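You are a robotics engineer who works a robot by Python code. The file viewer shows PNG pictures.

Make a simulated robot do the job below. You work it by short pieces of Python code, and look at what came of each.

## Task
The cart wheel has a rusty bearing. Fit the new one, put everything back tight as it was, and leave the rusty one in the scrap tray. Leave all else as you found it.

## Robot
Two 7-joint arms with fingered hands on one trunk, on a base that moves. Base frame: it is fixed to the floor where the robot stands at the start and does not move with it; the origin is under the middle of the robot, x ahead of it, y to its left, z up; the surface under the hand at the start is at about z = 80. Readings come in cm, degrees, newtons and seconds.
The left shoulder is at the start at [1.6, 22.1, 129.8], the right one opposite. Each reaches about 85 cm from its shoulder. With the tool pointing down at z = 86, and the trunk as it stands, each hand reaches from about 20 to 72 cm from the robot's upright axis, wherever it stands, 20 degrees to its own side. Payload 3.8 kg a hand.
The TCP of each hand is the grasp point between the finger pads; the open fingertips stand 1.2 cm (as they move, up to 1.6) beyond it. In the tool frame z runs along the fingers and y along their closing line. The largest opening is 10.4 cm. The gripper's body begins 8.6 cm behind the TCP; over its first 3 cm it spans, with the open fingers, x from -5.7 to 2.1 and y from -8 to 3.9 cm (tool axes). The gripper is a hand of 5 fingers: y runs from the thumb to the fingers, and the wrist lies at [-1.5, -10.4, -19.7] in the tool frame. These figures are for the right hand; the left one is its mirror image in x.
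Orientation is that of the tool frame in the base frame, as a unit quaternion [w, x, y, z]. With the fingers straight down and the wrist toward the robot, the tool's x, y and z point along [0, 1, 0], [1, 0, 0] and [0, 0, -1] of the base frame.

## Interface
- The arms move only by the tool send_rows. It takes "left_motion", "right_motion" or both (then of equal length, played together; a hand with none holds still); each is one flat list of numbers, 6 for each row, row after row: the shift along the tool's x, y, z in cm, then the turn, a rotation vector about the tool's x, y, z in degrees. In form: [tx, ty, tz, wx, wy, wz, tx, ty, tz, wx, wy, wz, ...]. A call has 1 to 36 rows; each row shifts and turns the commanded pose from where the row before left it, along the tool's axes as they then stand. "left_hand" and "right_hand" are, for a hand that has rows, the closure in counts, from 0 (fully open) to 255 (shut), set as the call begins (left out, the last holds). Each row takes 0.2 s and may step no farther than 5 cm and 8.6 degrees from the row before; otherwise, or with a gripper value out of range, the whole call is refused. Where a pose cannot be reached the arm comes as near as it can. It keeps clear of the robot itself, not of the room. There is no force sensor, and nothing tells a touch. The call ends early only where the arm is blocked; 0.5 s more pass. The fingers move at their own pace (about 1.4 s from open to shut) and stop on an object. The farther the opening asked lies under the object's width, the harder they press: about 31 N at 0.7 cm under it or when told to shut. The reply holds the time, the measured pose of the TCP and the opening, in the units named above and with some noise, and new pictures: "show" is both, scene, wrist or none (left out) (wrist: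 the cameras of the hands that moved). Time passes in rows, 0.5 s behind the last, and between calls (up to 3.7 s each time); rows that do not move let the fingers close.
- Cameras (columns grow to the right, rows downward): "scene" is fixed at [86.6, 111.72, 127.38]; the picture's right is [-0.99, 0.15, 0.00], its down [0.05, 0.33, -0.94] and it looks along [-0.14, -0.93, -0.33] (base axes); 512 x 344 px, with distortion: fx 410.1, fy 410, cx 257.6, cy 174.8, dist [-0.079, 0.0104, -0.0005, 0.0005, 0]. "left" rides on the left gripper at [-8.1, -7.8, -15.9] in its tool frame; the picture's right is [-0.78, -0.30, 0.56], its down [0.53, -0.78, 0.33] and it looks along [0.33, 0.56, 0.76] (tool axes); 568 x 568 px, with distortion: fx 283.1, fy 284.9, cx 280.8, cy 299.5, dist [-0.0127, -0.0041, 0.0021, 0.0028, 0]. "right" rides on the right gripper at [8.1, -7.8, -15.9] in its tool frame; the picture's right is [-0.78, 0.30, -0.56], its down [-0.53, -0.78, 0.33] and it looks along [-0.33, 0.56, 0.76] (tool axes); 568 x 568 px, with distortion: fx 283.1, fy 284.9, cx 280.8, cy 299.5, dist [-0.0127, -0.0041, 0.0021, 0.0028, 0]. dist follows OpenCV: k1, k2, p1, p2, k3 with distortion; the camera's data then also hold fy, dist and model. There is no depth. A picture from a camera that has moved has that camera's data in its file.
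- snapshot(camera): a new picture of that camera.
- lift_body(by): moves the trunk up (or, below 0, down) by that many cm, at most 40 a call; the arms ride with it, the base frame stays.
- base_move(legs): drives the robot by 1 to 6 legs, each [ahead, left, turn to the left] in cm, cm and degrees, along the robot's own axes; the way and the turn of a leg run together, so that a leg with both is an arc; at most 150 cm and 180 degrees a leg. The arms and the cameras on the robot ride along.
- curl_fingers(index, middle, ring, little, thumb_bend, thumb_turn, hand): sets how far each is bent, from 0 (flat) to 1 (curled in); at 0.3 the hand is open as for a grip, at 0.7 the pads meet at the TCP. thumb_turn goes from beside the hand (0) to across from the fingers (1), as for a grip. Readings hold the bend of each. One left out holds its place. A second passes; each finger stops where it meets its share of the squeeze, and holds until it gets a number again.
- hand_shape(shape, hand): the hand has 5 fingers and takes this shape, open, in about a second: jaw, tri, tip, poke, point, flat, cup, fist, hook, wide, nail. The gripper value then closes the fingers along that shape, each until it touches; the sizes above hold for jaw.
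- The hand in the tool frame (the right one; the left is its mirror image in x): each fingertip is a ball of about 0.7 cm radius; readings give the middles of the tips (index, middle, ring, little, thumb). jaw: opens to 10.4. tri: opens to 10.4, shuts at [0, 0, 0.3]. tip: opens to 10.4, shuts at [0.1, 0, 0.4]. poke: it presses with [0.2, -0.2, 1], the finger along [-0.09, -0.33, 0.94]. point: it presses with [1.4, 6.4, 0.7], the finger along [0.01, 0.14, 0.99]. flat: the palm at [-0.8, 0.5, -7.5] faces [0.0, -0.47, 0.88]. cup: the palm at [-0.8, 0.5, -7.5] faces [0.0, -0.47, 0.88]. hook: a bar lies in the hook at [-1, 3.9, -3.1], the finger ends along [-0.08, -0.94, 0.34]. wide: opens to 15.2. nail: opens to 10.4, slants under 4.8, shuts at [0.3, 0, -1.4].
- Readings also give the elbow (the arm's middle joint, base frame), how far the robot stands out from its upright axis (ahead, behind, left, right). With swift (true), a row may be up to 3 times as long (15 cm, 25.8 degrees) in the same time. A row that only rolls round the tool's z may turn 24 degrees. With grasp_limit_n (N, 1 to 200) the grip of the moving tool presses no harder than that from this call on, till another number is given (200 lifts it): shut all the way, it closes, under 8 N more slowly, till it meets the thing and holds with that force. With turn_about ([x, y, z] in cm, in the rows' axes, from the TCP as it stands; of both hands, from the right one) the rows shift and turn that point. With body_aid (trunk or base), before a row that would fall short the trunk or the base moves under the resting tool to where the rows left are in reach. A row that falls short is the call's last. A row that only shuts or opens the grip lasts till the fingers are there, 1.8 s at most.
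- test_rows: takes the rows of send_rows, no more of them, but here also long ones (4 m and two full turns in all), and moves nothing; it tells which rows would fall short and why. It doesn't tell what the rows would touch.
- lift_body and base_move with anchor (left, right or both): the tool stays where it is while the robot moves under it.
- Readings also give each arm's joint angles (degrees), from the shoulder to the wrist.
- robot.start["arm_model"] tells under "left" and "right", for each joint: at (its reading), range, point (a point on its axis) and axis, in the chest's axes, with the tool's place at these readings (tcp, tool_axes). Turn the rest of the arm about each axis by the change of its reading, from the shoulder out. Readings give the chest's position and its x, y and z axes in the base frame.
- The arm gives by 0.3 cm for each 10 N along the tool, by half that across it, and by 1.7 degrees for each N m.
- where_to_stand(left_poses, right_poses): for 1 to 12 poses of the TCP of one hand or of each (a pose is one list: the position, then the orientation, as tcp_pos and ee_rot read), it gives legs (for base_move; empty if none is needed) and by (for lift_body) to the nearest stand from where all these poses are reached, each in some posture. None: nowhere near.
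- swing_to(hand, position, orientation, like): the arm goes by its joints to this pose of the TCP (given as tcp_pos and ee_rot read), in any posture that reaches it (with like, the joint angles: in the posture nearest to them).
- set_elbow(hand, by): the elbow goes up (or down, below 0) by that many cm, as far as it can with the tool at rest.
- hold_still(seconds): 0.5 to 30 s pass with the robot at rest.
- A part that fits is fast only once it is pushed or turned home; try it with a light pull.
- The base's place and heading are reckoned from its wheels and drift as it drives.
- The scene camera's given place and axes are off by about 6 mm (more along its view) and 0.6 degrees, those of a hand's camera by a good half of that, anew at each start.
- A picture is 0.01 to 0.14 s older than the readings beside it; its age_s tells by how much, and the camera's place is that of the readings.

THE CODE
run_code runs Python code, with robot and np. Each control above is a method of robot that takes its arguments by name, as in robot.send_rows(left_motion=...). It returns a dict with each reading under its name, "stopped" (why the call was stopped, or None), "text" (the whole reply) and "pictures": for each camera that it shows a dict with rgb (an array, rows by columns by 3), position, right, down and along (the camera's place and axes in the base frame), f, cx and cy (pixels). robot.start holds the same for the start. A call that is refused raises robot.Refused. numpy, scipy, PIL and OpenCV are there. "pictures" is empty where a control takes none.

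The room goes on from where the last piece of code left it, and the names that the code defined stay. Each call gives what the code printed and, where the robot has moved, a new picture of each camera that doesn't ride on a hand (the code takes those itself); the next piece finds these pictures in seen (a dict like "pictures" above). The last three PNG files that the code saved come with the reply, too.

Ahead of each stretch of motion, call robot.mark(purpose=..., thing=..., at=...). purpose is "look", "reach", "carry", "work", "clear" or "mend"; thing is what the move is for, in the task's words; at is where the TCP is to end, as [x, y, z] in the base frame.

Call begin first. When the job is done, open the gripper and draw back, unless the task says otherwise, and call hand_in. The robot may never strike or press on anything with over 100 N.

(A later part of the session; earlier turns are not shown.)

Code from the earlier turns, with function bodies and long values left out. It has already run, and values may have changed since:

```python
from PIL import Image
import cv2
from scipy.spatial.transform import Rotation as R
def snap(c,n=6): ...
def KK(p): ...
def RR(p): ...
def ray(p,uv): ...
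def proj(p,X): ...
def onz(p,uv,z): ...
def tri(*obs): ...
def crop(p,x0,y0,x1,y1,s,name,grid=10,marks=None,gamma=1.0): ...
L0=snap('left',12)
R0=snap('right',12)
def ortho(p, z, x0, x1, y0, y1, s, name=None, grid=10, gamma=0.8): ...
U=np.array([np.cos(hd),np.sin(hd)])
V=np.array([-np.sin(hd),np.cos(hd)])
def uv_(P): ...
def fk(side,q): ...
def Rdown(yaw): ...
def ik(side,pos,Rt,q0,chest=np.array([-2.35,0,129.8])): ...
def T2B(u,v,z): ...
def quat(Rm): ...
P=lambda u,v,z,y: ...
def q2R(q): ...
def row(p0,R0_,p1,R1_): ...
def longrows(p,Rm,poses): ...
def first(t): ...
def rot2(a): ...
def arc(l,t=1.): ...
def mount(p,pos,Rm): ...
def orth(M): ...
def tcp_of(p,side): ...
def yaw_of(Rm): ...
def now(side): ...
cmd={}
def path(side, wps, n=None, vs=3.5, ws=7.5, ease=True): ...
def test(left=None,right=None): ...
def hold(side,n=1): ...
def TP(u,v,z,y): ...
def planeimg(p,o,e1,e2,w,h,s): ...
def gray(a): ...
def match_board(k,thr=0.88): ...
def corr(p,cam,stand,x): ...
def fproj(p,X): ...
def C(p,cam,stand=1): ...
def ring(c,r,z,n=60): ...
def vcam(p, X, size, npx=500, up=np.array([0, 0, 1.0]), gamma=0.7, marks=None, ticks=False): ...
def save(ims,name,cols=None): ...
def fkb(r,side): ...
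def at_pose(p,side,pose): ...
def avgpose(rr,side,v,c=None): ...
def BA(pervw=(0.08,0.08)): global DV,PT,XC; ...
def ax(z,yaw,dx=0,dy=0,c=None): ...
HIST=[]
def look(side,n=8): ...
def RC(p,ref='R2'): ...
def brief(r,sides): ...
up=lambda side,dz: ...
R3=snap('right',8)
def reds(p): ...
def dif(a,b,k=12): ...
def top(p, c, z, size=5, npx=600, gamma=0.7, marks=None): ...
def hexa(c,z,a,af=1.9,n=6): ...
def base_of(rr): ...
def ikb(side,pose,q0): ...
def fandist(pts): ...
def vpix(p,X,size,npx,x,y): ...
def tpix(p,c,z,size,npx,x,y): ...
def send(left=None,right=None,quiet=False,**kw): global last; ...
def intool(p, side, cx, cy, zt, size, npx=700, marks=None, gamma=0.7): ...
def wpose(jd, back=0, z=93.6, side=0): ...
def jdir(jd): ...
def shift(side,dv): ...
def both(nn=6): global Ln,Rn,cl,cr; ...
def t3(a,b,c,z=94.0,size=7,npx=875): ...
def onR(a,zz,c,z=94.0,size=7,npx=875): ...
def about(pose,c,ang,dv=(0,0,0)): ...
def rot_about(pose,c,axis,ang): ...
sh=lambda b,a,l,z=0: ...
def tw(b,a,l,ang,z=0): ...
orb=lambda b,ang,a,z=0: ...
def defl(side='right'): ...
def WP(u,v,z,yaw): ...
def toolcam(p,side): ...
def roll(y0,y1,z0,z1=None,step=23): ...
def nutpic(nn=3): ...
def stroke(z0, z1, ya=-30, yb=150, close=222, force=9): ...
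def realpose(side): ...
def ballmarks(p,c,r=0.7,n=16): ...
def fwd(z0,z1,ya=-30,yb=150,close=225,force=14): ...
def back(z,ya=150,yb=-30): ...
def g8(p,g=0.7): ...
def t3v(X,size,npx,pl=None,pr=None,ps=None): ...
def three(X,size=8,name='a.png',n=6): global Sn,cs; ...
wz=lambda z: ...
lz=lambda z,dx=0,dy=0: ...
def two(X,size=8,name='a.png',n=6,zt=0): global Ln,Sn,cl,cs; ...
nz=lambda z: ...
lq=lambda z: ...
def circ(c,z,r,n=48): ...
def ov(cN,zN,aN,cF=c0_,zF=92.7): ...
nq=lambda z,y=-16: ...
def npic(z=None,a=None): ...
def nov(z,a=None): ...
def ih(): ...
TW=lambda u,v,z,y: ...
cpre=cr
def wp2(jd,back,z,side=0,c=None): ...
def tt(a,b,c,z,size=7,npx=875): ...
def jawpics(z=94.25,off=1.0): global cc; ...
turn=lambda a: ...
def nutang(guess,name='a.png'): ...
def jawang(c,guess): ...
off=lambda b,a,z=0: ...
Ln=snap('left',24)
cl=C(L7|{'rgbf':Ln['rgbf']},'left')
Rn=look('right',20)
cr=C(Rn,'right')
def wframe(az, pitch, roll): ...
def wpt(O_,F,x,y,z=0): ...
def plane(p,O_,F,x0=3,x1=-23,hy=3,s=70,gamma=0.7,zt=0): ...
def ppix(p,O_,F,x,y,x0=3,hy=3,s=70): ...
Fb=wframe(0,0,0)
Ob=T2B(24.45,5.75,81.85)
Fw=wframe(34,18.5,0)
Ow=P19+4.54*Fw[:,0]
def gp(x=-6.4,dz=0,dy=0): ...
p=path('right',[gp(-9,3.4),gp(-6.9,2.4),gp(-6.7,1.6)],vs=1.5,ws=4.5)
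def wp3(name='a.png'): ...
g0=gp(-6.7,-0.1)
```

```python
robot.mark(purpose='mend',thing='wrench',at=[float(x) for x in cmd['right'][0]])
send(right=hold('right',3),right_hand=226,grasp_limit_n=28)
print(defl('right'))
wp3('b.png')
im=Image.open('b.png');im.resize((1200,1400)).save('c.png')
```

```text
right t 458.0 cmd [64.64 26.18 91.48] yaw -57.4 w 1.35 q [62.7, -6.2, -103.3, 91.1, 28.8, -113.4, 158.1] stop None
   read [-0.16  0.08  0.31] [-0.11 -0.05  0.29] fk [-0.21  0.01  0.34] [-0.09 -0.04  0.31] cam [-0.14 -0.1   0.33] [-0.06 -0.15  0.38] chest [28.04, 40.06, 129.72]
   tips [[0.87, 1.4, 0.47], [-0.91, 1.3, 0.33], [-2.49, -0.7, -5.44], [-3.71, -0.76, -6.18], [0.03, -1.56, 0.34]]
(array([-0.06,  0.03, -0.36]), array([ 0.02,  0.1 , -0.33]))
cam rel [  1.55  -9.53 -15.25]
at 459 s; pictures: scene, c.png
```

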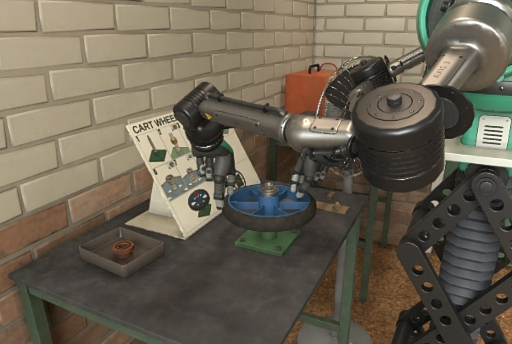

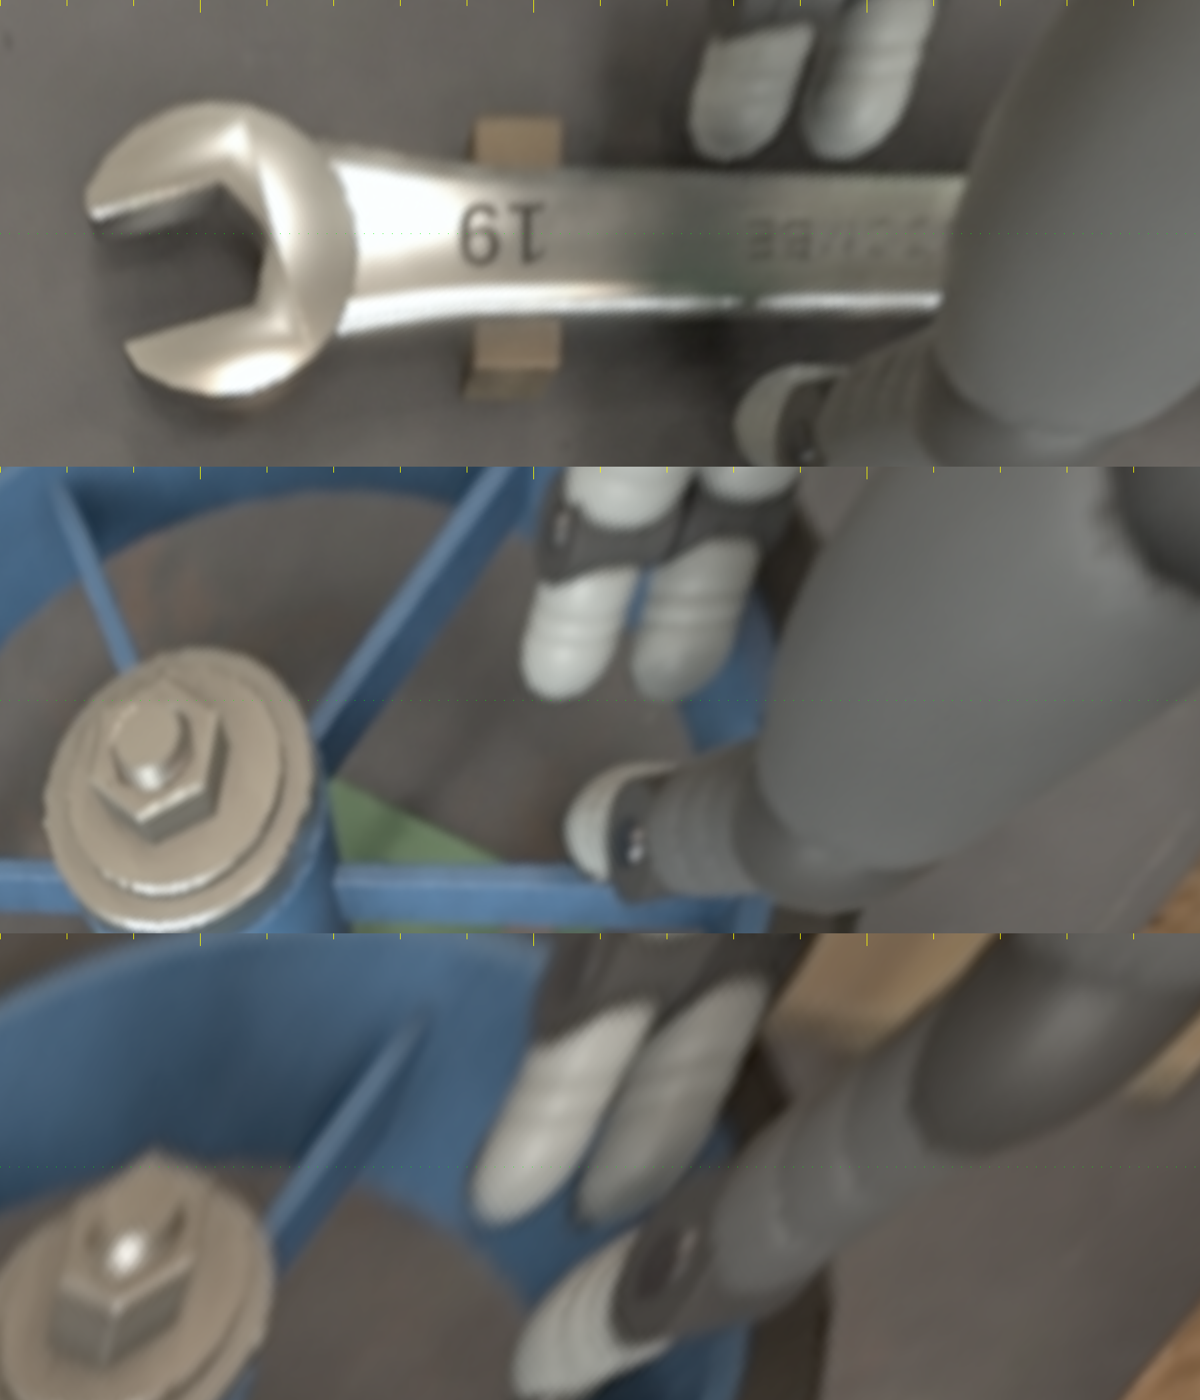

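```python
both(8);Sn=snap('scene',10)
def big(p,k=2,g=0.7): return cv2.resize(g8(p,g),None,fx=k,fy=k,interpolation=cv2.INTER_CUBIC)
Image.fromarray(big(Rn)).save('a.png');Image.fromarray(big(Ln)).save('b.png');Image.fromarray(big(Sn,3)).save('c.png')
```

```text
at 459 s; pictures: a.png, b.png, c.png
```

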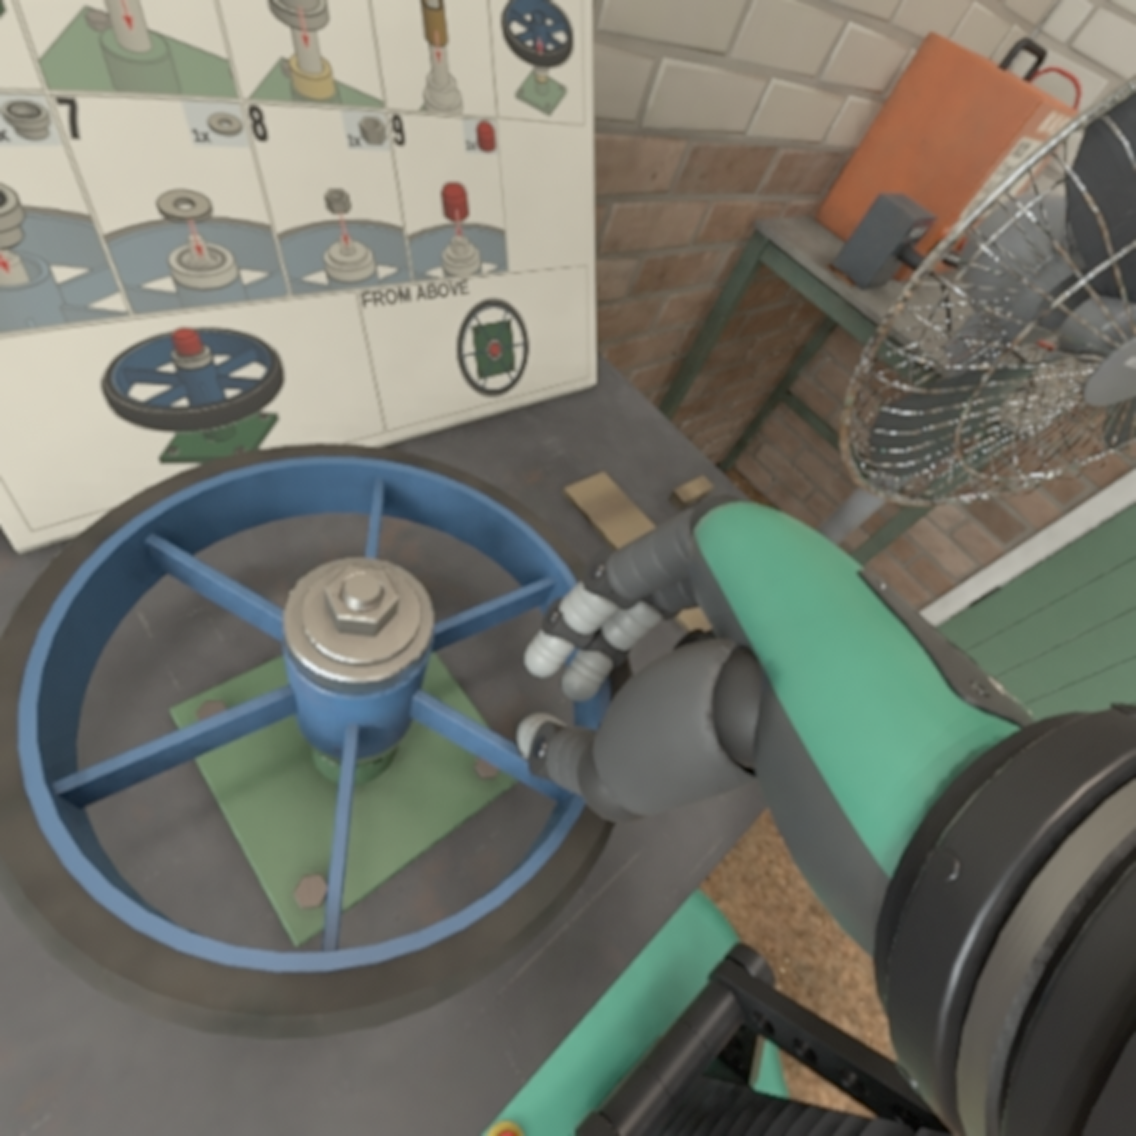

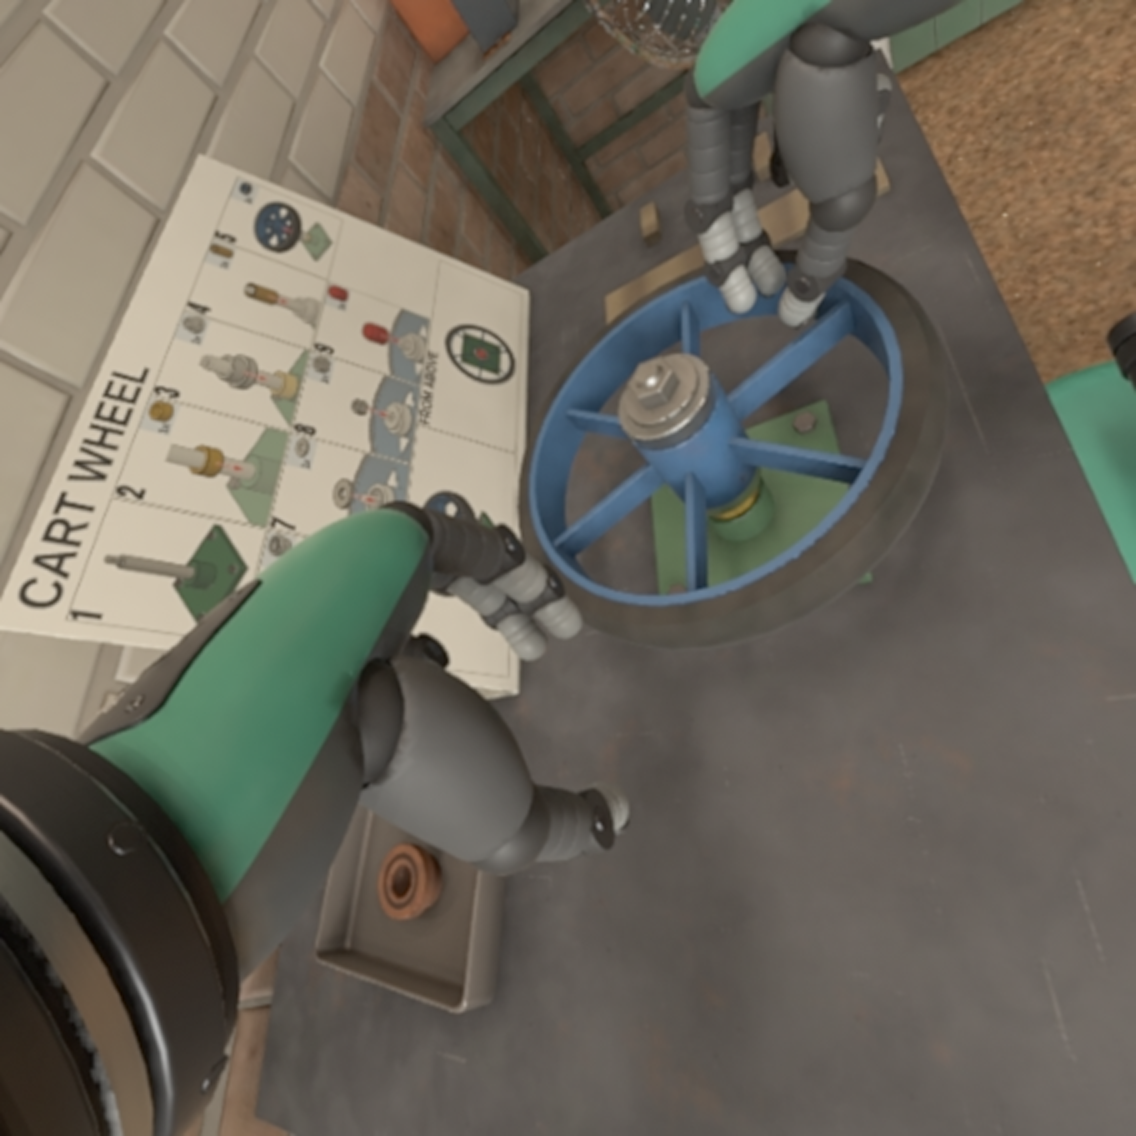

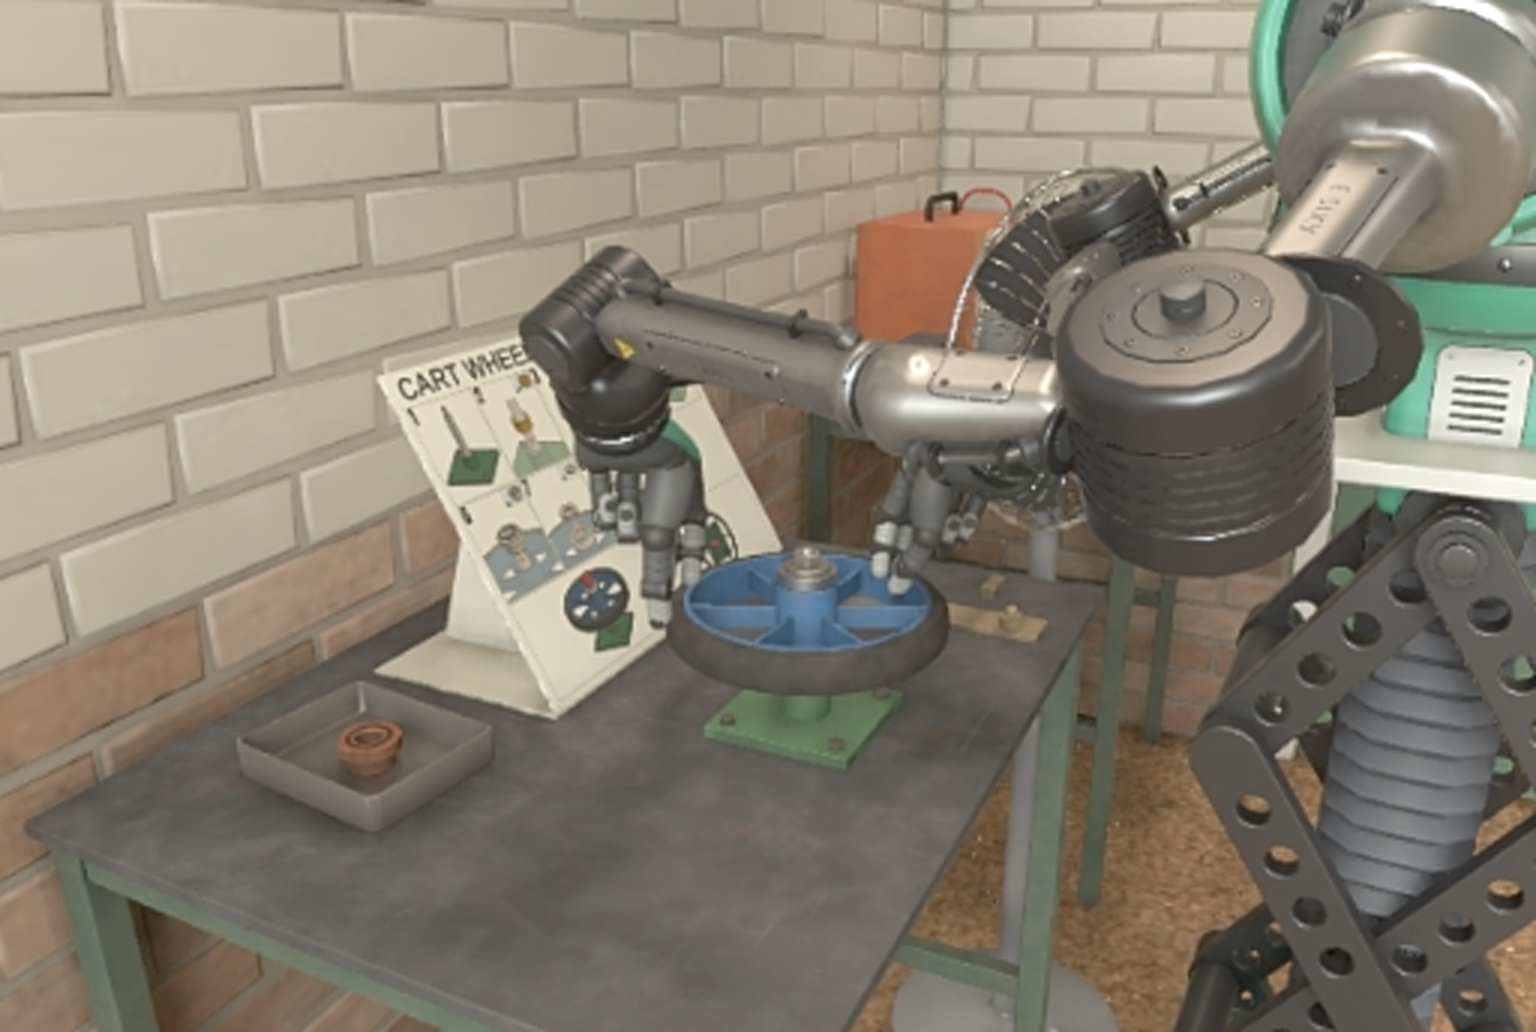

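```python
def R2q(M):
    q=R.from_matrix(M).as_quat();return [float(q[3]),float(q[0]),float(q[1]),float(q[2])]
for z in (1,3,5,10,15,20,25,30):
    p,M=TP(-30,-20,z,0)
    r=robot.where_to_stand(right_poses=[list(map(float,p))+R2q(M)])
    print(z,{k:v for k,v in r.items() if k not in('text','pictures') and not k.startswith(('left_','right_'))} if isinstance(r,dict) else r)
    if z==1: print(r['text'] if isinstance(r,dict) else r)
print(robot.start['text'])
```

```text
1 {'stopped': None, 'legs': None, 'by': None}
legs: None
by: None
3 {'stopped': None, 'legs': None, 'by': None}
5 {'stopped': None, 'legs': None, 'by': None}
10 {'stopped': None, 'legs': None, 'by': None}
15 {'stopped': None, 'legs': None, 'by': None}
20 {'stopped': None, 'legs': [[-22.5, -15.0, 0.0]], 'by': -30.0}
25 {'stopped': None, 'legs': [[-22.5, -15.0, 0.0]], 'by': -30.0}
30 {'stopped': None, 'legs': [[-15.0, -7.5, 0.0]], 'by': -30.0}
time_s: 0.0
left_tcp_pos: [40.93, 43.45, 105.52]
left_ee_rot: [0.0, 0.707, 0.707, 0.0]
left_grip_width: 10.36
left_shape: jaw
left_bend: [0.3, 0.3, 0.3, 0.3, 0.3, 0.97]
left_fingertips: [[-0.52, 5.79, 0.32], [1.11, 5.92, 0.39], [2.79, 5.9, 0.0], [4.31, 5.71, -1.84], [0.02, -5.92, 0.16]]
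left_joint angles: [-3.2, 39.4, 29.1, 118.3, 47.6, -88.2, -1.7]
left_elbow: [2.53, 41.94, 107.94]
right_tcp_pos: [49.8, -0.99, 107.18]
right_ee_rot: [0.0, 0.707, 0.707, 0.0]
right_grip_width: 10.35
right_shape: jaw
right_bend: [0.3, 0.3, 0.3, 0.3, 0.3, 0.97]
right_fingertips: [[0.67, 5.78, 0.25], [-1.13, 5.87, 0.4], [-2.8, 5.87, 0.07], [-4.27, 5.68, -1.96], [-0.03, -5.94, 0.23]]
right_joint angles: [73.1, 27.3, -75.3, 105.1, 40.4, -88.8, 71.7]
right_elbow: [27.69, -32.95, 122.28]
trunk travel left (down, up): [-36.9, 8.7]
robot x, y, heading: [0.04, 0.17, 0.0]
stands out: [57.3, 38.4, 49.7, 39.5]
chest position: [-2.35, -0.07, 129.81]
chest axes: [[0.9998, 0.0, -0.0217], [0.0, 1.0, -0.0001], [0.0217, 0.0001, 0.9998]]
at 459 s; pictures: scene
```

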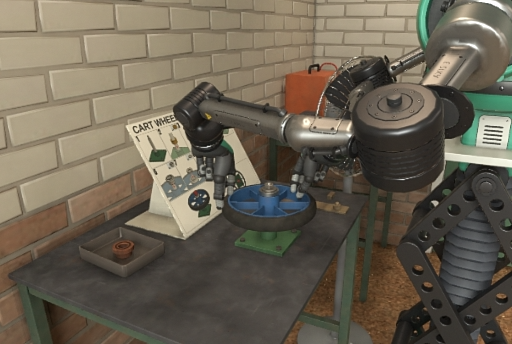

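```python
for i,(s,q) in enumerate(HIST):
    c=q.get('cmd')
    pu=uv_(q['position'])[0]
    a=q['along'];au=np.array([a[:2]@U,a[:2]@V,a[2]])
    print(i,s,q['read'].get('time_s'),pu.round(1),au.round(2),'tcp',uv_(c[0])[0].round(1))
am=robot.start['arm_model']['right'];print(am)
```

```text
.3  42.1 107.9] [ 0.64 -0.12 -0.76] tcp [15.7 37.3 92. ]
63 right 259.4 [  5.4  42.1 108. ] [ 0.64 -0.12 -0.76] tcp [15.7 37.3 92.2]
64 right 260.5 [  5.3  42.2 108.4] [ 0.64 -0.12 -0.76] tcp [15.7 37.3 92.5]
65 right 263.3 [  5.4  42.2 108. ] [ 0.64 -0.12 -0.76] tcp [15.7 37.3 92.1]
66 right 264.7 [  5.4  42.2 108. ] [ 0.64 -0.12 -0.76] tcp [15.7 37.3 92. ]
67 right 265.6 [  5.3  42.2 108.7] [ 0.64 -0.12 -0.76] tcp [15.7 37.3 92.8]
68 right 269.1 [ 9.3 18.8 97.8] [ 0.64 -0.12 -0.76] tcp [19.5 14.  82. ]
69 left 273.9 [  9.3  27.9 110.2] [ 0.49  0.42 -0.76] tcp [15.7 37.4 94.2]
70 left 274.8 [  9.3  28.1 108.7] [ 0.49  0.42 -0.76] tcp [15.7 37.6 92.8]
71 left 276.1 [  9.2  28.1 108.7] [ 0.49  0.42 -0.76] tcp [15.7 37.6 92.8]
72 left 277.3 [  9.3  28.2 109.2] [ 0.49  0.42 -0.76] tcp [15.7 37.6 93.4]
73 left 278.6 [  9.4  28.2 110.2] [ 0.49  0.42 -0.76] tcp [15.7 37.6 94.2]
74 left 281.5 [  9.3  28.2 108.7] [ 0.49  0.42 -0.76] tcp [15.7 37.6 92.7]
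75 left 282.6 [  9.3  28.1 109.3] [ 0.49  0.42 -0.76] tcp [15.7 37.6 93.5]
76 left 284.6 [  9.4  28.3 111.2] [ 0.49  0.42 -0.76] tcp [15.7 37.6 95.2]
77 left 288.1 [ 35.7  47.9 102.5] [ 0.39  0.52 -0.76] tcp [40.  58.3 86.5]
78 left 289.4 [36.8 48.1 98.3] [ 0.39  0.52 -0.76] tcp [41.2 58.5 82.2]
79 left 293.6 [ 8.4 49.4 99.8] [ 0.49  0.43 -0.76] tcp [14.6 58.8 83.8]
80 left 295.9 [ 7.9 49.4 98. ] [ 0.49  0.43 -0.76] tcp [14.3 58.8 82.2]
81 left 298.9 [  9.2  28.3 113. ] [ 0.49  0.43 -0.76] tcp [15.6 37.6 96.9]
82 left 300.0 [  9.3  28.1 110.8] [ 0.49  0.43 -0.76] tcp [15.7 37.5 94.8]
83 left 301.5 [  9.2  28.1 109.2] [ 0.49  0.43 -0.76] tcp [15.5 37.6 93.3]
84 left 302.9 [  9.2  28.1 108.4] [ 0.49  0.43 -0.76] tcp [15.5 37.6 92. ]
85 left 304.0 [  9.2  28.2 108.8] [ 0.49  0.43 -0.76] tcp [15.5 37.6 92.9]
86 left 306.4 [  9.1  28.2 108.2] [ 0.49  0.43 -0.76] tcp [15.5 37.6 91.6]
87 left 307.2 [  9.2  28.1 108.7] [ 0.49  0.43 -0.76] tcp [15.5 37.6 92.8]
88 left 309.4 [  9.3  28.  108.4] [ 0.49  0.43 -0.76] tcp [15.5 37.6 92.4]
89 right 309.4 [ 9.4 18.8 97.9] [ 0.64 -0.12 -0.76] tcp [19.5 14.  82. ]
90 left 313.5 [  8.6  56.5 112. ] [ 0.5  -0.41 -0.76] tcp [19. 52. 96.]
91 right 313.5 [  5.5  42.1 110.2] [ 0.64 -0.12 -0.76] tcp [15.7 37.3 94.3]
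92 right 314.5 [  5.4  42.1 109.2] [ 0.64 -0.12 -0.76] tcp [15.7 37.3 93.3]
93 right 322.8 [ 8.7 23.3 97.7] [ 0.44 -0.47 -0.76] tcp [14.  13.4 81.8]
94 right 324.4 [ 8.5 23.3 97.6] [ 0.44 -0.47 -0.76] tcp [14.  13.4 81.4]
95 right 325.6 [ 8.6 23.3 97.8] [ 0.44 -0.47 -0.76] tcp [14.  13.4 81.8]
96 right 326.8 [ 8.5 23.2 99.9] [ 0.44 -0.47 -0.76] tcp [14.  13.4 84. ]
97 right 329.7 [ 10.1  47.3 112.3] [ 0.44 -0.47 -0.76] tcp [15.6 37.4 96.3]
98 right 330.7 [ 10.3  47.1 111.6] [ 0.44 -0.47 -0.76] tcp [15.7 37.2 95.7]
99 right 331.8 [ 10.1  47.  111.3] [ 0.44 -0.47 -0.76] tcp [15.6 37.2 95.2]
100 right 332.8 [ 10.1  47.  110.8] [ 0.44 -0.47 -0.76] tcp [15.6 37.2 94.8]
101 right 365.3 [ 12.7  48.4 110.8] [ 0.31 -0.57 -0.76] tcp [15.6 37.4 94.6]
102 right 381.2 [ 12.6  48.2 110.8] [ 0.32 -0.56 -0.76] tcp [15.6 37.4 94.6]
103 right 388.7 [  4.5  34.6 110.6] [ 0.56  0.32 -0.76] tcp [15.6 37.4 94.5]
104 right 390.0 [ 12.8  48.4 110.6] [ 0.32 -0.57 -0.76] tcp [15.6 37.4 94.5]
105 right 394.3 [ 18.3  26.4 110.5] [-0.32  0.57 -0.76] tcp [15.6 37.4 94.4]
106 right 395.6 [ 18.2  26.4 110.5] [-0.31  0.57 -0.76] tcp [15.6 37.4 94.4]
107 right 397.2 [  4.5  34.6 110.5] [ 0.57  0.31 -0.76] tcp [15.6 37.4 94.4]
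108 right 398.1 [  5.3  42.3 110.5] [ 0.64 -0.12 -0.76] tcp [15.6 37.4 94.4]
109 right 399.1 [ 11.8  48.1 110.6] [ 0.36 -0.54 -0.76] tcp [15.6 37.4 94.4]
110 right 403.1 [ 18.2  26.3 110.5] [-0.32  0.57 -0.76] tcp [15.6 37.4 94.4]
111 right 404.7 [ 18.2  26.4 110.8] [-0.31  0.57 -0.76] tcp [15.6 37.4 94.4]
112 right 405.8 [  9.7  27.7 110.8] [ 0.18  0.62 -0.76] tcp [15.6 37.4 94.4]
113 right 405.8 [  9.7  27.7 110.8] [ 0.18  0.62 -0.76] tcp [15.6 37.4 94.4]
114 right 407.3 [  9.6  27.7 110.4] [ 0.18  0.62 -0.76] tcp [15.6 37.4 94.2]
115 right 408.7 [  9.7  27.6 110.4] [ 0.18  0.62 -0.76] tcp [15.6 37.4 94.2]
116 right 409.7 [  4.7  33.6 110.7] [ 0.54  0.37 -0.76] tcp [15.6 37.4 94.2]
117 right 415.1 [ 23.3  13.4 100.6] [-0.33 -0.56 -0.76] tcp [15.3  5.7 84.5]
118 right 416.3 [23.3 13.6 97.9] [-0.33 -0.56 -0.76] tcp [15.3  5.8 81.8]
119 right 417.0 [23.2 14.9 96.9] [-0.33 -0.61 -0.72] tcp [15.3  5.8 81.4]
120 right 418.4 [23.3 14.8 96.9] [-0.33 -0.61 -0.72] tcp [15.3  5.8 81.4]
121 right 419.5 [23.3 14.7 98.8] [-0.33 -0.61 -0.72] tcp [15.3  5.8 83.3]
122 right 423.2 [  6.7  34.2 110.2] [ 0.56 -0.41 -0.72] tcp [14.8 25.1 94.8]
123 right 424.3 [  6.9  35.3 109.6] [ 0.56 -0.42 -0.72] tcp [14.7 26.  94.2]
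124 right 425.5 [  6.9  36.4 109.5] [ 0.55 -0.43 -0.72] tcp [14.6 26.9 94. ]
125 right 426.7 [  6.9  37.7 109.3] [ 0.55 -0.43 -0.72] tcp [14.5 28.3 93.8]
126 right 428.2 [  7.7  40.7 109.5] [ 0.35 -0.6  -0.72] tcp [11.2 29.4 93.8]
127 right 429.5 [  8.6  42.4 109.4] [ 0.2  -0.67 -0.72] tcp [ 9.5 30.6 93.8]
128 right 430.6 [  9.2  43.2 109.2] [ 0.13 -0.69 -0.72] tcp [ 8.8 31.3 93.8]
129 right 431.5 [  9.9  43.7 109.3] [ 0.06 -0.7  -0.72] tcp [ 8.3 32.  93.8]
130 right 432.3 [ 10.4  44.3 109.2] [ 0.   -0.7  -0.71] tcp [ 7.8 32.6 93.8]
131 right 433.2 [ 11.   44.5 109.4] [-0.06 -0.7  -0.72] tcp [ 7.5 33.3 93.8]
132 right 434.1 [ 11.6  45.  109.4] [-0.11 -0.69 -0.72] tcp [ 7.1 34.  93.8]
133 right 434.1 [ 11.6  45.  109.4] [-0.11 -0.69 -0.72] tcp [ 7.1 34.  93.8]
134 right 434.9 [ 12.1  45.3 109.4] [-0.16 -0.68 -0.72] tcp [ 6.9 34.6 93.8]
135 right 434.9 [ 12.1  45.3 109.4] [-0.16 -0.68 -0.72] tcp [ 6.9 34.6 93.8]
136 right 436.6 [  9.7  43.6 109.4] [-0.14 -0.69 -0.72] tcp [ 4.8 32.7 94. ]
137 right 439.6 [  6.9  35.3 109.5] [ 0.55 -0.43 -0.72] tcp [14.6 25.9 94. ]
138 right 440.9 [  6.7  36.4 109.6] [ 0.54 -0.44 -0.72] tcp [14.4 26.9 94. ]
139 right 442.2 [  6.6  37.6 109.4] [ 0.55 -0.44 -0.72] tcp [14.3 28.2 93.8]
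140 right 443.1 [  6.9  38.5 109.4] [ 0.5  -0.49 -0.71] tcp [13.3 28.4 93.8]
141 right 444.1 [  7.   39.4 109.4] [ 0.45 -0.54 -0.71] tcp [12.4 28.6 93.8]
142 right 444.9 [  7.4  40.2 109.3] [ 0.39 -0.58 -0.71] tcp [11.5 29.  93.8]
143 right 445.8 [  7.7  41.  109.4] [ 0.32 -0.62 -0.72] tcp [10.7 29.5 93.8]
144 right 446.8 [  8.2  41.9 109.4] [ 0.25 -0.65 -0.72] tcp [ 9.9 30.1 93.8]
145 right 447.8 [  8.4  42.3 109.4] [ 0.21 -0.67 -0.71] tcp [ 9.4 30.5 93.8]
146 right 448.7 [  8.9  42.7 109.5] [ 0.16 -0.68 -0.72] tcp [ 8.9 30.9 93.8]
147 right 449.6 [  9.4  43.2 109.4] [ 0.11 -0.69 -0.72] tcp [ 8.5 31.4 93.8]
148 right 449.6 [  9.4  43.2 109.4] [ 0.11 -0.69 -0.72] tcp [ 8.5 31.4 93.8]
149 right 450.5 [  9.7  43.6 109.4] [ 0.07 -0.69 -0.72] tcp [ 8.1 31.9 93.8]
150 right 451.3 [ 10.2  44.  109.3] [ 0.02 -0.7  -0.71] tcp [ 7.7 32.5 93.8]
151 right 452.9 [  7.8  41.6 109.7] [ 0.06 -0.69 -0.72] tcp [ 6.2 29.6 94.2]
152 right 452.9 [  7.8  41.6 109.7] [ 0.06 -0.69 -0.72] tcp [ 6.2 29.6 94.2]
153 right 455.0 [  6.7  41.7 110.4] [ 0.27 -0.56 -0.79] tcp [ 9.6 32.7 93.1]
154 right 455.0 [  6.7  41.7 110.4] [ 0.27 -0.56 -0.79] tcp [ 9.6 32.7 93.1]
155 right 455.9 [  7.3  42.  108.8] [ 0.27 -0.56 -0.79] tcp [10.1 33.  91.5]
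156 right 458.0 [  7.3  42.  108.7] [ 0.27 -0.56 -0.79] tcp [10.1 33.  91.5]
157 right 458.0 [  7.3  42.  108.7] [ 0.27 -0.56 -0.79] tcp [10.1 33.  91.5]
{'at': [73.09, 27.32, -75.27, 105.07, 40.44, -88.76, 71.66], 'range': [[-66.0, 170.0], [-23.0, 147.0], [-147.0, 147.0], [2.0, 144.0], [-164.0, 164.0], [-115.0, 115.0], [-172.0, 172.0]], 'point': [[3.98, -15.22, 0.02], [3.98, -22.12, 0.02], [11.43, -26.14, -2.24], [30.28, -32.98, -7.18], [35.82, -23.67, -5.97], [41.63, -2.5, -2.01], [45.04, -2.51, -6.32]], 'axis': [[0.0, -1.0, -0.0001], [-0.2906, 0.0001, -0.9568], [0.8501, -0.4589, -0.2583], [0.1694, -0.226, 0.9593], [0.2605, 0.949, 0.1776], [0.7455, -0.3146, 0.5876], [0.619, -0.0001, -0.7854]], 'slides': [False, False, False, False, False, False, False], 'tcp': [52.5, -1.01, -21.5], 'tool_axes': [[0.0, 1.0, -0.0001], [0.9998, 0.0, 0.0217], [0.0217, -0.0001, -0.9998]]}
at 459 s; pictures: none, as the robot has not moved
```

```python
for i,(s,q) in enumerate(HIST[:63]):
    c=q.get('cmd')
    pu=uv_(q['position'])[0]
    a=q['along'];au=np.array([a[:2]@U,a[:2]@V,a[2]])
    print(i,s,q['read'].get('time_s'),pu.round(0),au.round(2),'tcp',uv_(c[0])[0].round(0))
P=np.array(am['point']);print('sh-el',np.linalg.norm(P[3]-P[1]),'el-wr',np.linalg.norm(P[5]-P[3]),'wr-tcp',np.linalg.norm(np.array(am['tcp'])-P[5]))
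```

```text
0 left 11.2 [  4.  34. 110.] [ 0.65  0.01 -0.76] tcp [16. 37. 94.]
1 left 13.1 [  5.  34. 110.] [ 0.65  0.01 -0.76] tcp [16. 37. 94.]
2 left 15.3 [  5.  34. 115.] [ 0.65  0.01 -0.76] tcp [16. 37. 99.]
3 left 56.1 [  7.  13. 102.] [ 0.33 -0.55 -0.76] tcp [15.  5. 86.]
4 left 64.9 [  9.  57. 112.] [ 0.51 -0.41 -0.76] tcp [19. 52. 96.]
5 right 64.9 [ 22.  13. 102.] [-0.33 -0.55 -0.76] tcp [14.  5. 86.]
6 right 68.6 [22. 13. 97.] [-0.33 -0.56 -0.76] tcp [14.  6. 81.]
7 right 69.9 [22. 13. 97.] [-0.33 -0.56 -0.76] tcp [14.  6. 81.]
8 right 70.9 [22. 13. 97.] [-0.33 -0.56 -0.76] tcp [14.  6. 81.]
9 right 71.5 [22. 13. 97.] [-0.33 -0.56 -0.76] tcp [14.  6. 81.]
10 right 71.5 [22. 13. 97.] [-0.33 -0.56 -0.76] tcp [14.  6. 81.]
11 right 74.5 [24. 11. 98.] [-0.44 -0.48 -0.76] tcp [14.  6. 82.]
12 right 76.6 [ 21.  15. 101.] [-0.28 -0.58 -0.76] tcp [14.  6. 86.]
13 right 79.7 [25. 11. 98.] [-0.44 -0.48 -0.76] tcp [16.  5. 82.]
14 right 80.8 [25. 11. 98.] [-0.43 -0.49 -0.76] tcp [16.  5. 82.]
15 right 81.6 [25. 11. 98.] [-0.43 -0.49 -0.76] tcp [16.  5. 82.]
16 right 82.7 [24. 12. 99.] [-0.37 -0.53 -0.76] tcp [16.  5. 84.]
17 right 86.9 [23. 14. 98.] [-0.29 -0.58 -0.76] tcp [16.  6. 82.]
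18 right 99.6 [23. 14. 98.] [-0.33 -0.56 -0.76] tcp [15.  6. 82.]
19 right 100.8 [23. 14. 99.] [-0.31 -0.57 -0.76] tcp [15.  6. 83.]
20 right 106.0 [  8.  39. 110.] [ 0.17 -0.63 -0.76] tcp [ 8. 28. 94.]
21 right 107.0 [  8.  39. 110.] [ 0.16 -0.63 -0.76] tcp [ 9. 28. 94.]
22 right 107.9 [  8.  38. 110.] [ 0.17 -0.63 -0.76] tcp [ 8. 27. 94.]
23 right 109.1 [  8.  39. 111.] [ 0.2  -0.62 -0.76] tcp [ 8. 28. 95.]
24 right 110.4 [  8.  40. 111.] [ 0.2  -0.62 -0.76] tcp [ 8. 29. 95.]
25 right 111.4 [  7.  40. 111.] [ 0.2  -0.62 -0.76] tcp [ 8. 29. 95.]
26 right 113.8 [  7.  41. 110.] [ 0.22 -0.63 -0.74] tcp [ 8. 29. 95.]
27 right 115.5 [  8.  41. 110.] [ 0.17 -0.65 -0.74] tcp [ 8. 30. 95.]
28 right 116.5 [  6.  41. 110.] [ 0.25 -0.65 -0.72] tcp [ 8. 29. 95.]
29 right 117.9 [  6.  41. 110.] [ 0.26 -0.64 -0.72] tcp [ 8. 29. 95.]
30 right 119.0 [  7.  41. 110.] [ 0.26 -0.64 -0.72] tcp [ 9. 30. 95.]
31 right 120.8 [  7.  41. 110.] [ 0.28 -0.63 -0.72] tcp [ 9. 30. 95.]
32 right 122.3 [  7.  42. 110.] [ 0.28 -0.63 -0.72] tcp [ 9. 31. 94.]
33 right 123.3 [  7.  42. 110.] [ 0.31 -0.62 -0.72] tcp [10. 31. 94.]
34 right 124.1 [  7.  42. 110.] [ 0.33 -0.61 -0.72] tcp [10. 30. 94.]
35 right 124.9 [  7.  41. 110.] [ 0.36 -0.59 -0.72] tcp [10. 30. 94.]
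36 right 125.7 [  6.  40. 110.] [ 0.43 -0.54 -0.72] tcp [11. 29. 94.]
37 right 126.8 [  6.  38. 110.] [ 0.56 -0.41 -0.72] tcp [14. 29. 94.]
38 right 128.2 [  6.  34. 110.] [ 0.66 -0.19 -0.72] tcp [17. 29. 94.]
39 right 130.1 [  9.  31. 110.] [ 0.68  0.11 -0.72] tcp [20. 30. 94.]
40 right 131.7 [ 11.  29. 111.] [ 0.68  0.11 -0.72] tcp [23. 28. 95.]
41 right 136.1 [23. 15. 98.] [-0.31 -0.62 -0.72] tcp [15.  6. 83.]
42 right 142.2 [ 10.  47. 113.] [ 0.45 -0.46 -0.76] tcp [16. 38. 98.]
43 right 143.5 [ 10.  47. 110.] [ 0.45 -0.47 -0.76] tcp [16. 37. 94.]
44 right 145.5 [ 10.  47. 110.] [ 0.45 -0.47 -0.76] tcp [16. 37. 94.]
45 right 146.2 [ 10.  47. 110.] [ 0.45 -0.47 -0.76] tcp [16. 37. 94.]
46 right 147.4 [  5.  35. 110.] [ 0.57  0.31 -0.76] tcp [16. 37. 94.]
47 right 167.6 [ 13.  48. 110.] [ 0.32 -0.56 -0.76] tcp [16. 37. 94.]
48 right 169.8 [ 13.  48. 111.] [ 0.32 -0.57 -0.76] tcp [16. 37. 95.]
49 right 170.6 [  9.  47. 111.] [ 0.49 -0.43 -0.76] tcp [16. 37. 95.]
50 right 171.3 [  6.  44. 111.] [ 0.61 -0.23 -0.76] tcp [16. 37. 95.]
51 right 172.1 [  5.  40. 111.] [ 0.65 -0.01 -0.76] tcp [16. 37. 95.]
52 right 194.8 [ 13.  48. 111.] [ 0.32 -0.56 -0.76] tcp [16. 37. 95.]
53 right 244.0 [ 10.  47. 111.] [ 0.44 -0.47 -0.76] tcp [16. 37. 95.]
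54 right 245.3 [ 10.  47. 112.] [ 0.44 -0.47 -0.76] tcp [16. 37. 96.]
55 right 245.3 [ 10.  47. 112.] [ 0.44 -0.47 -0.76] tcp [16. 37. 96.]
56 right 248.1 [  9.  23. 100.] [ 0.44 -0.47 -0.76] tcp [14. 13. 84.]
57 right 249.3 [ 9. 23. 98.] [ 0.44 -0.48 -0.76] tcp [14. 13. 82.]
58 right 250.7 [ 9. 23. 98.] [ 0.44 -0.47 -0.76] tcp [14. 13. 82.]
59 right 255.5 [  5.  42. 112.] [ 0.64 -0.12 -0.76] tcp [16. 37. 96.]
60 right 257.1 [  5.  42. 108.] [ 0.64 -0.12 -0.76] tcp [16. 37. 92.]
61 right 257.7 [  5.  42. 108.] [ 0.64 -0.12 -0.76] tcp [16. 37. 92.]
62 right 258.5 [  5.  42. 108.] [ 0.64 -0.12 -0.76] tcp [16. 37. 92.]
sh-el 29.350802374040818 el-wr 32.93298953936615 wr-tcp 22.365980863802957
at 459 s; pictures: none, as the robot has not moved
```

```python
seenp=[]
for k,v in list(globals().items()):
    vs=[(k,v)] if isinstance(v,dict) else ([(f'{k}[{i}]',x) for i,x in enumerate(v)] if isinstance(v,(list,tuple)) and k!='HIST' and len(v)<30 else [])
    for kk,x in vs:
        if isinstance(x,dict) and 'rgb' in x and 'position' in x and x['rgb'].shape[0]==568:
            pu=uv_(np.array(x['position']))[0];a=np.array(x['along']);au=np.array([a[:2]@U,a[:2]@V,a[2]])
            if pu[0]<3 or pu[1]>60 or pu[1]<5: print(kk,pu.round(0),au.round(2));seenp.append((kk,x))
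```

```text
L0 [-21.  23. 121.] [ 0.27  0.59 -0.76]
R0 [  2.   4. 123.] [ 0.65  0.04 -0.76]
R2 [-20.   4. 101.] [ 0.61  0.21 -0.76]
cams[1] [-21.   4. 101.] [ 0.61  0.21 -0.76]
cams[3] [  2.   5. 123.] [ 0.65  0.04 -0.76]
cams[4] [-21.  23. 121.] [ 0.27  0.59 -0.76]
views[1] [-20.   4. 101.] [ 0.61  0.21 -0.76]
R3 [-20.   4. 101.] [ 0.61  0.21 -0.76]
Ra [-20.   4. 101.] [ 0.61  0.21 -0.76]
at 459 s; pictures: none, as the robot has not moved
```

```python
def bigp(p,k=2,g=0.7):
    a=p['rgbf'] if 'rgbf' in p else p['rgb'].astype(float)
    return cv2.resize(((a.clip(0,255)/255)**g*255).astype(np.uint8),None,fx=k,fy=k,interpolation=cv2.INTER_CUBIC)
Image.fromarray(bigp(R3)).save('a.png');Image.fromarray(bigp(L0)).save('b.png');Image.fromarray(bigp(R0)).save('c.png')
import os;print(sorted(os.listdir('.')))
```

```text
['.link', '.mark', '.new', '.shown', 'a.png', 'b.png', 'board.png', 'c.png', 'left0.png', 'lr.png', 'now.json', 'pics', 'printed.txt', 'right0.png', 's.png', 'scene0.png']
at 459 s; pictures: a.png, b.png, c.png
```

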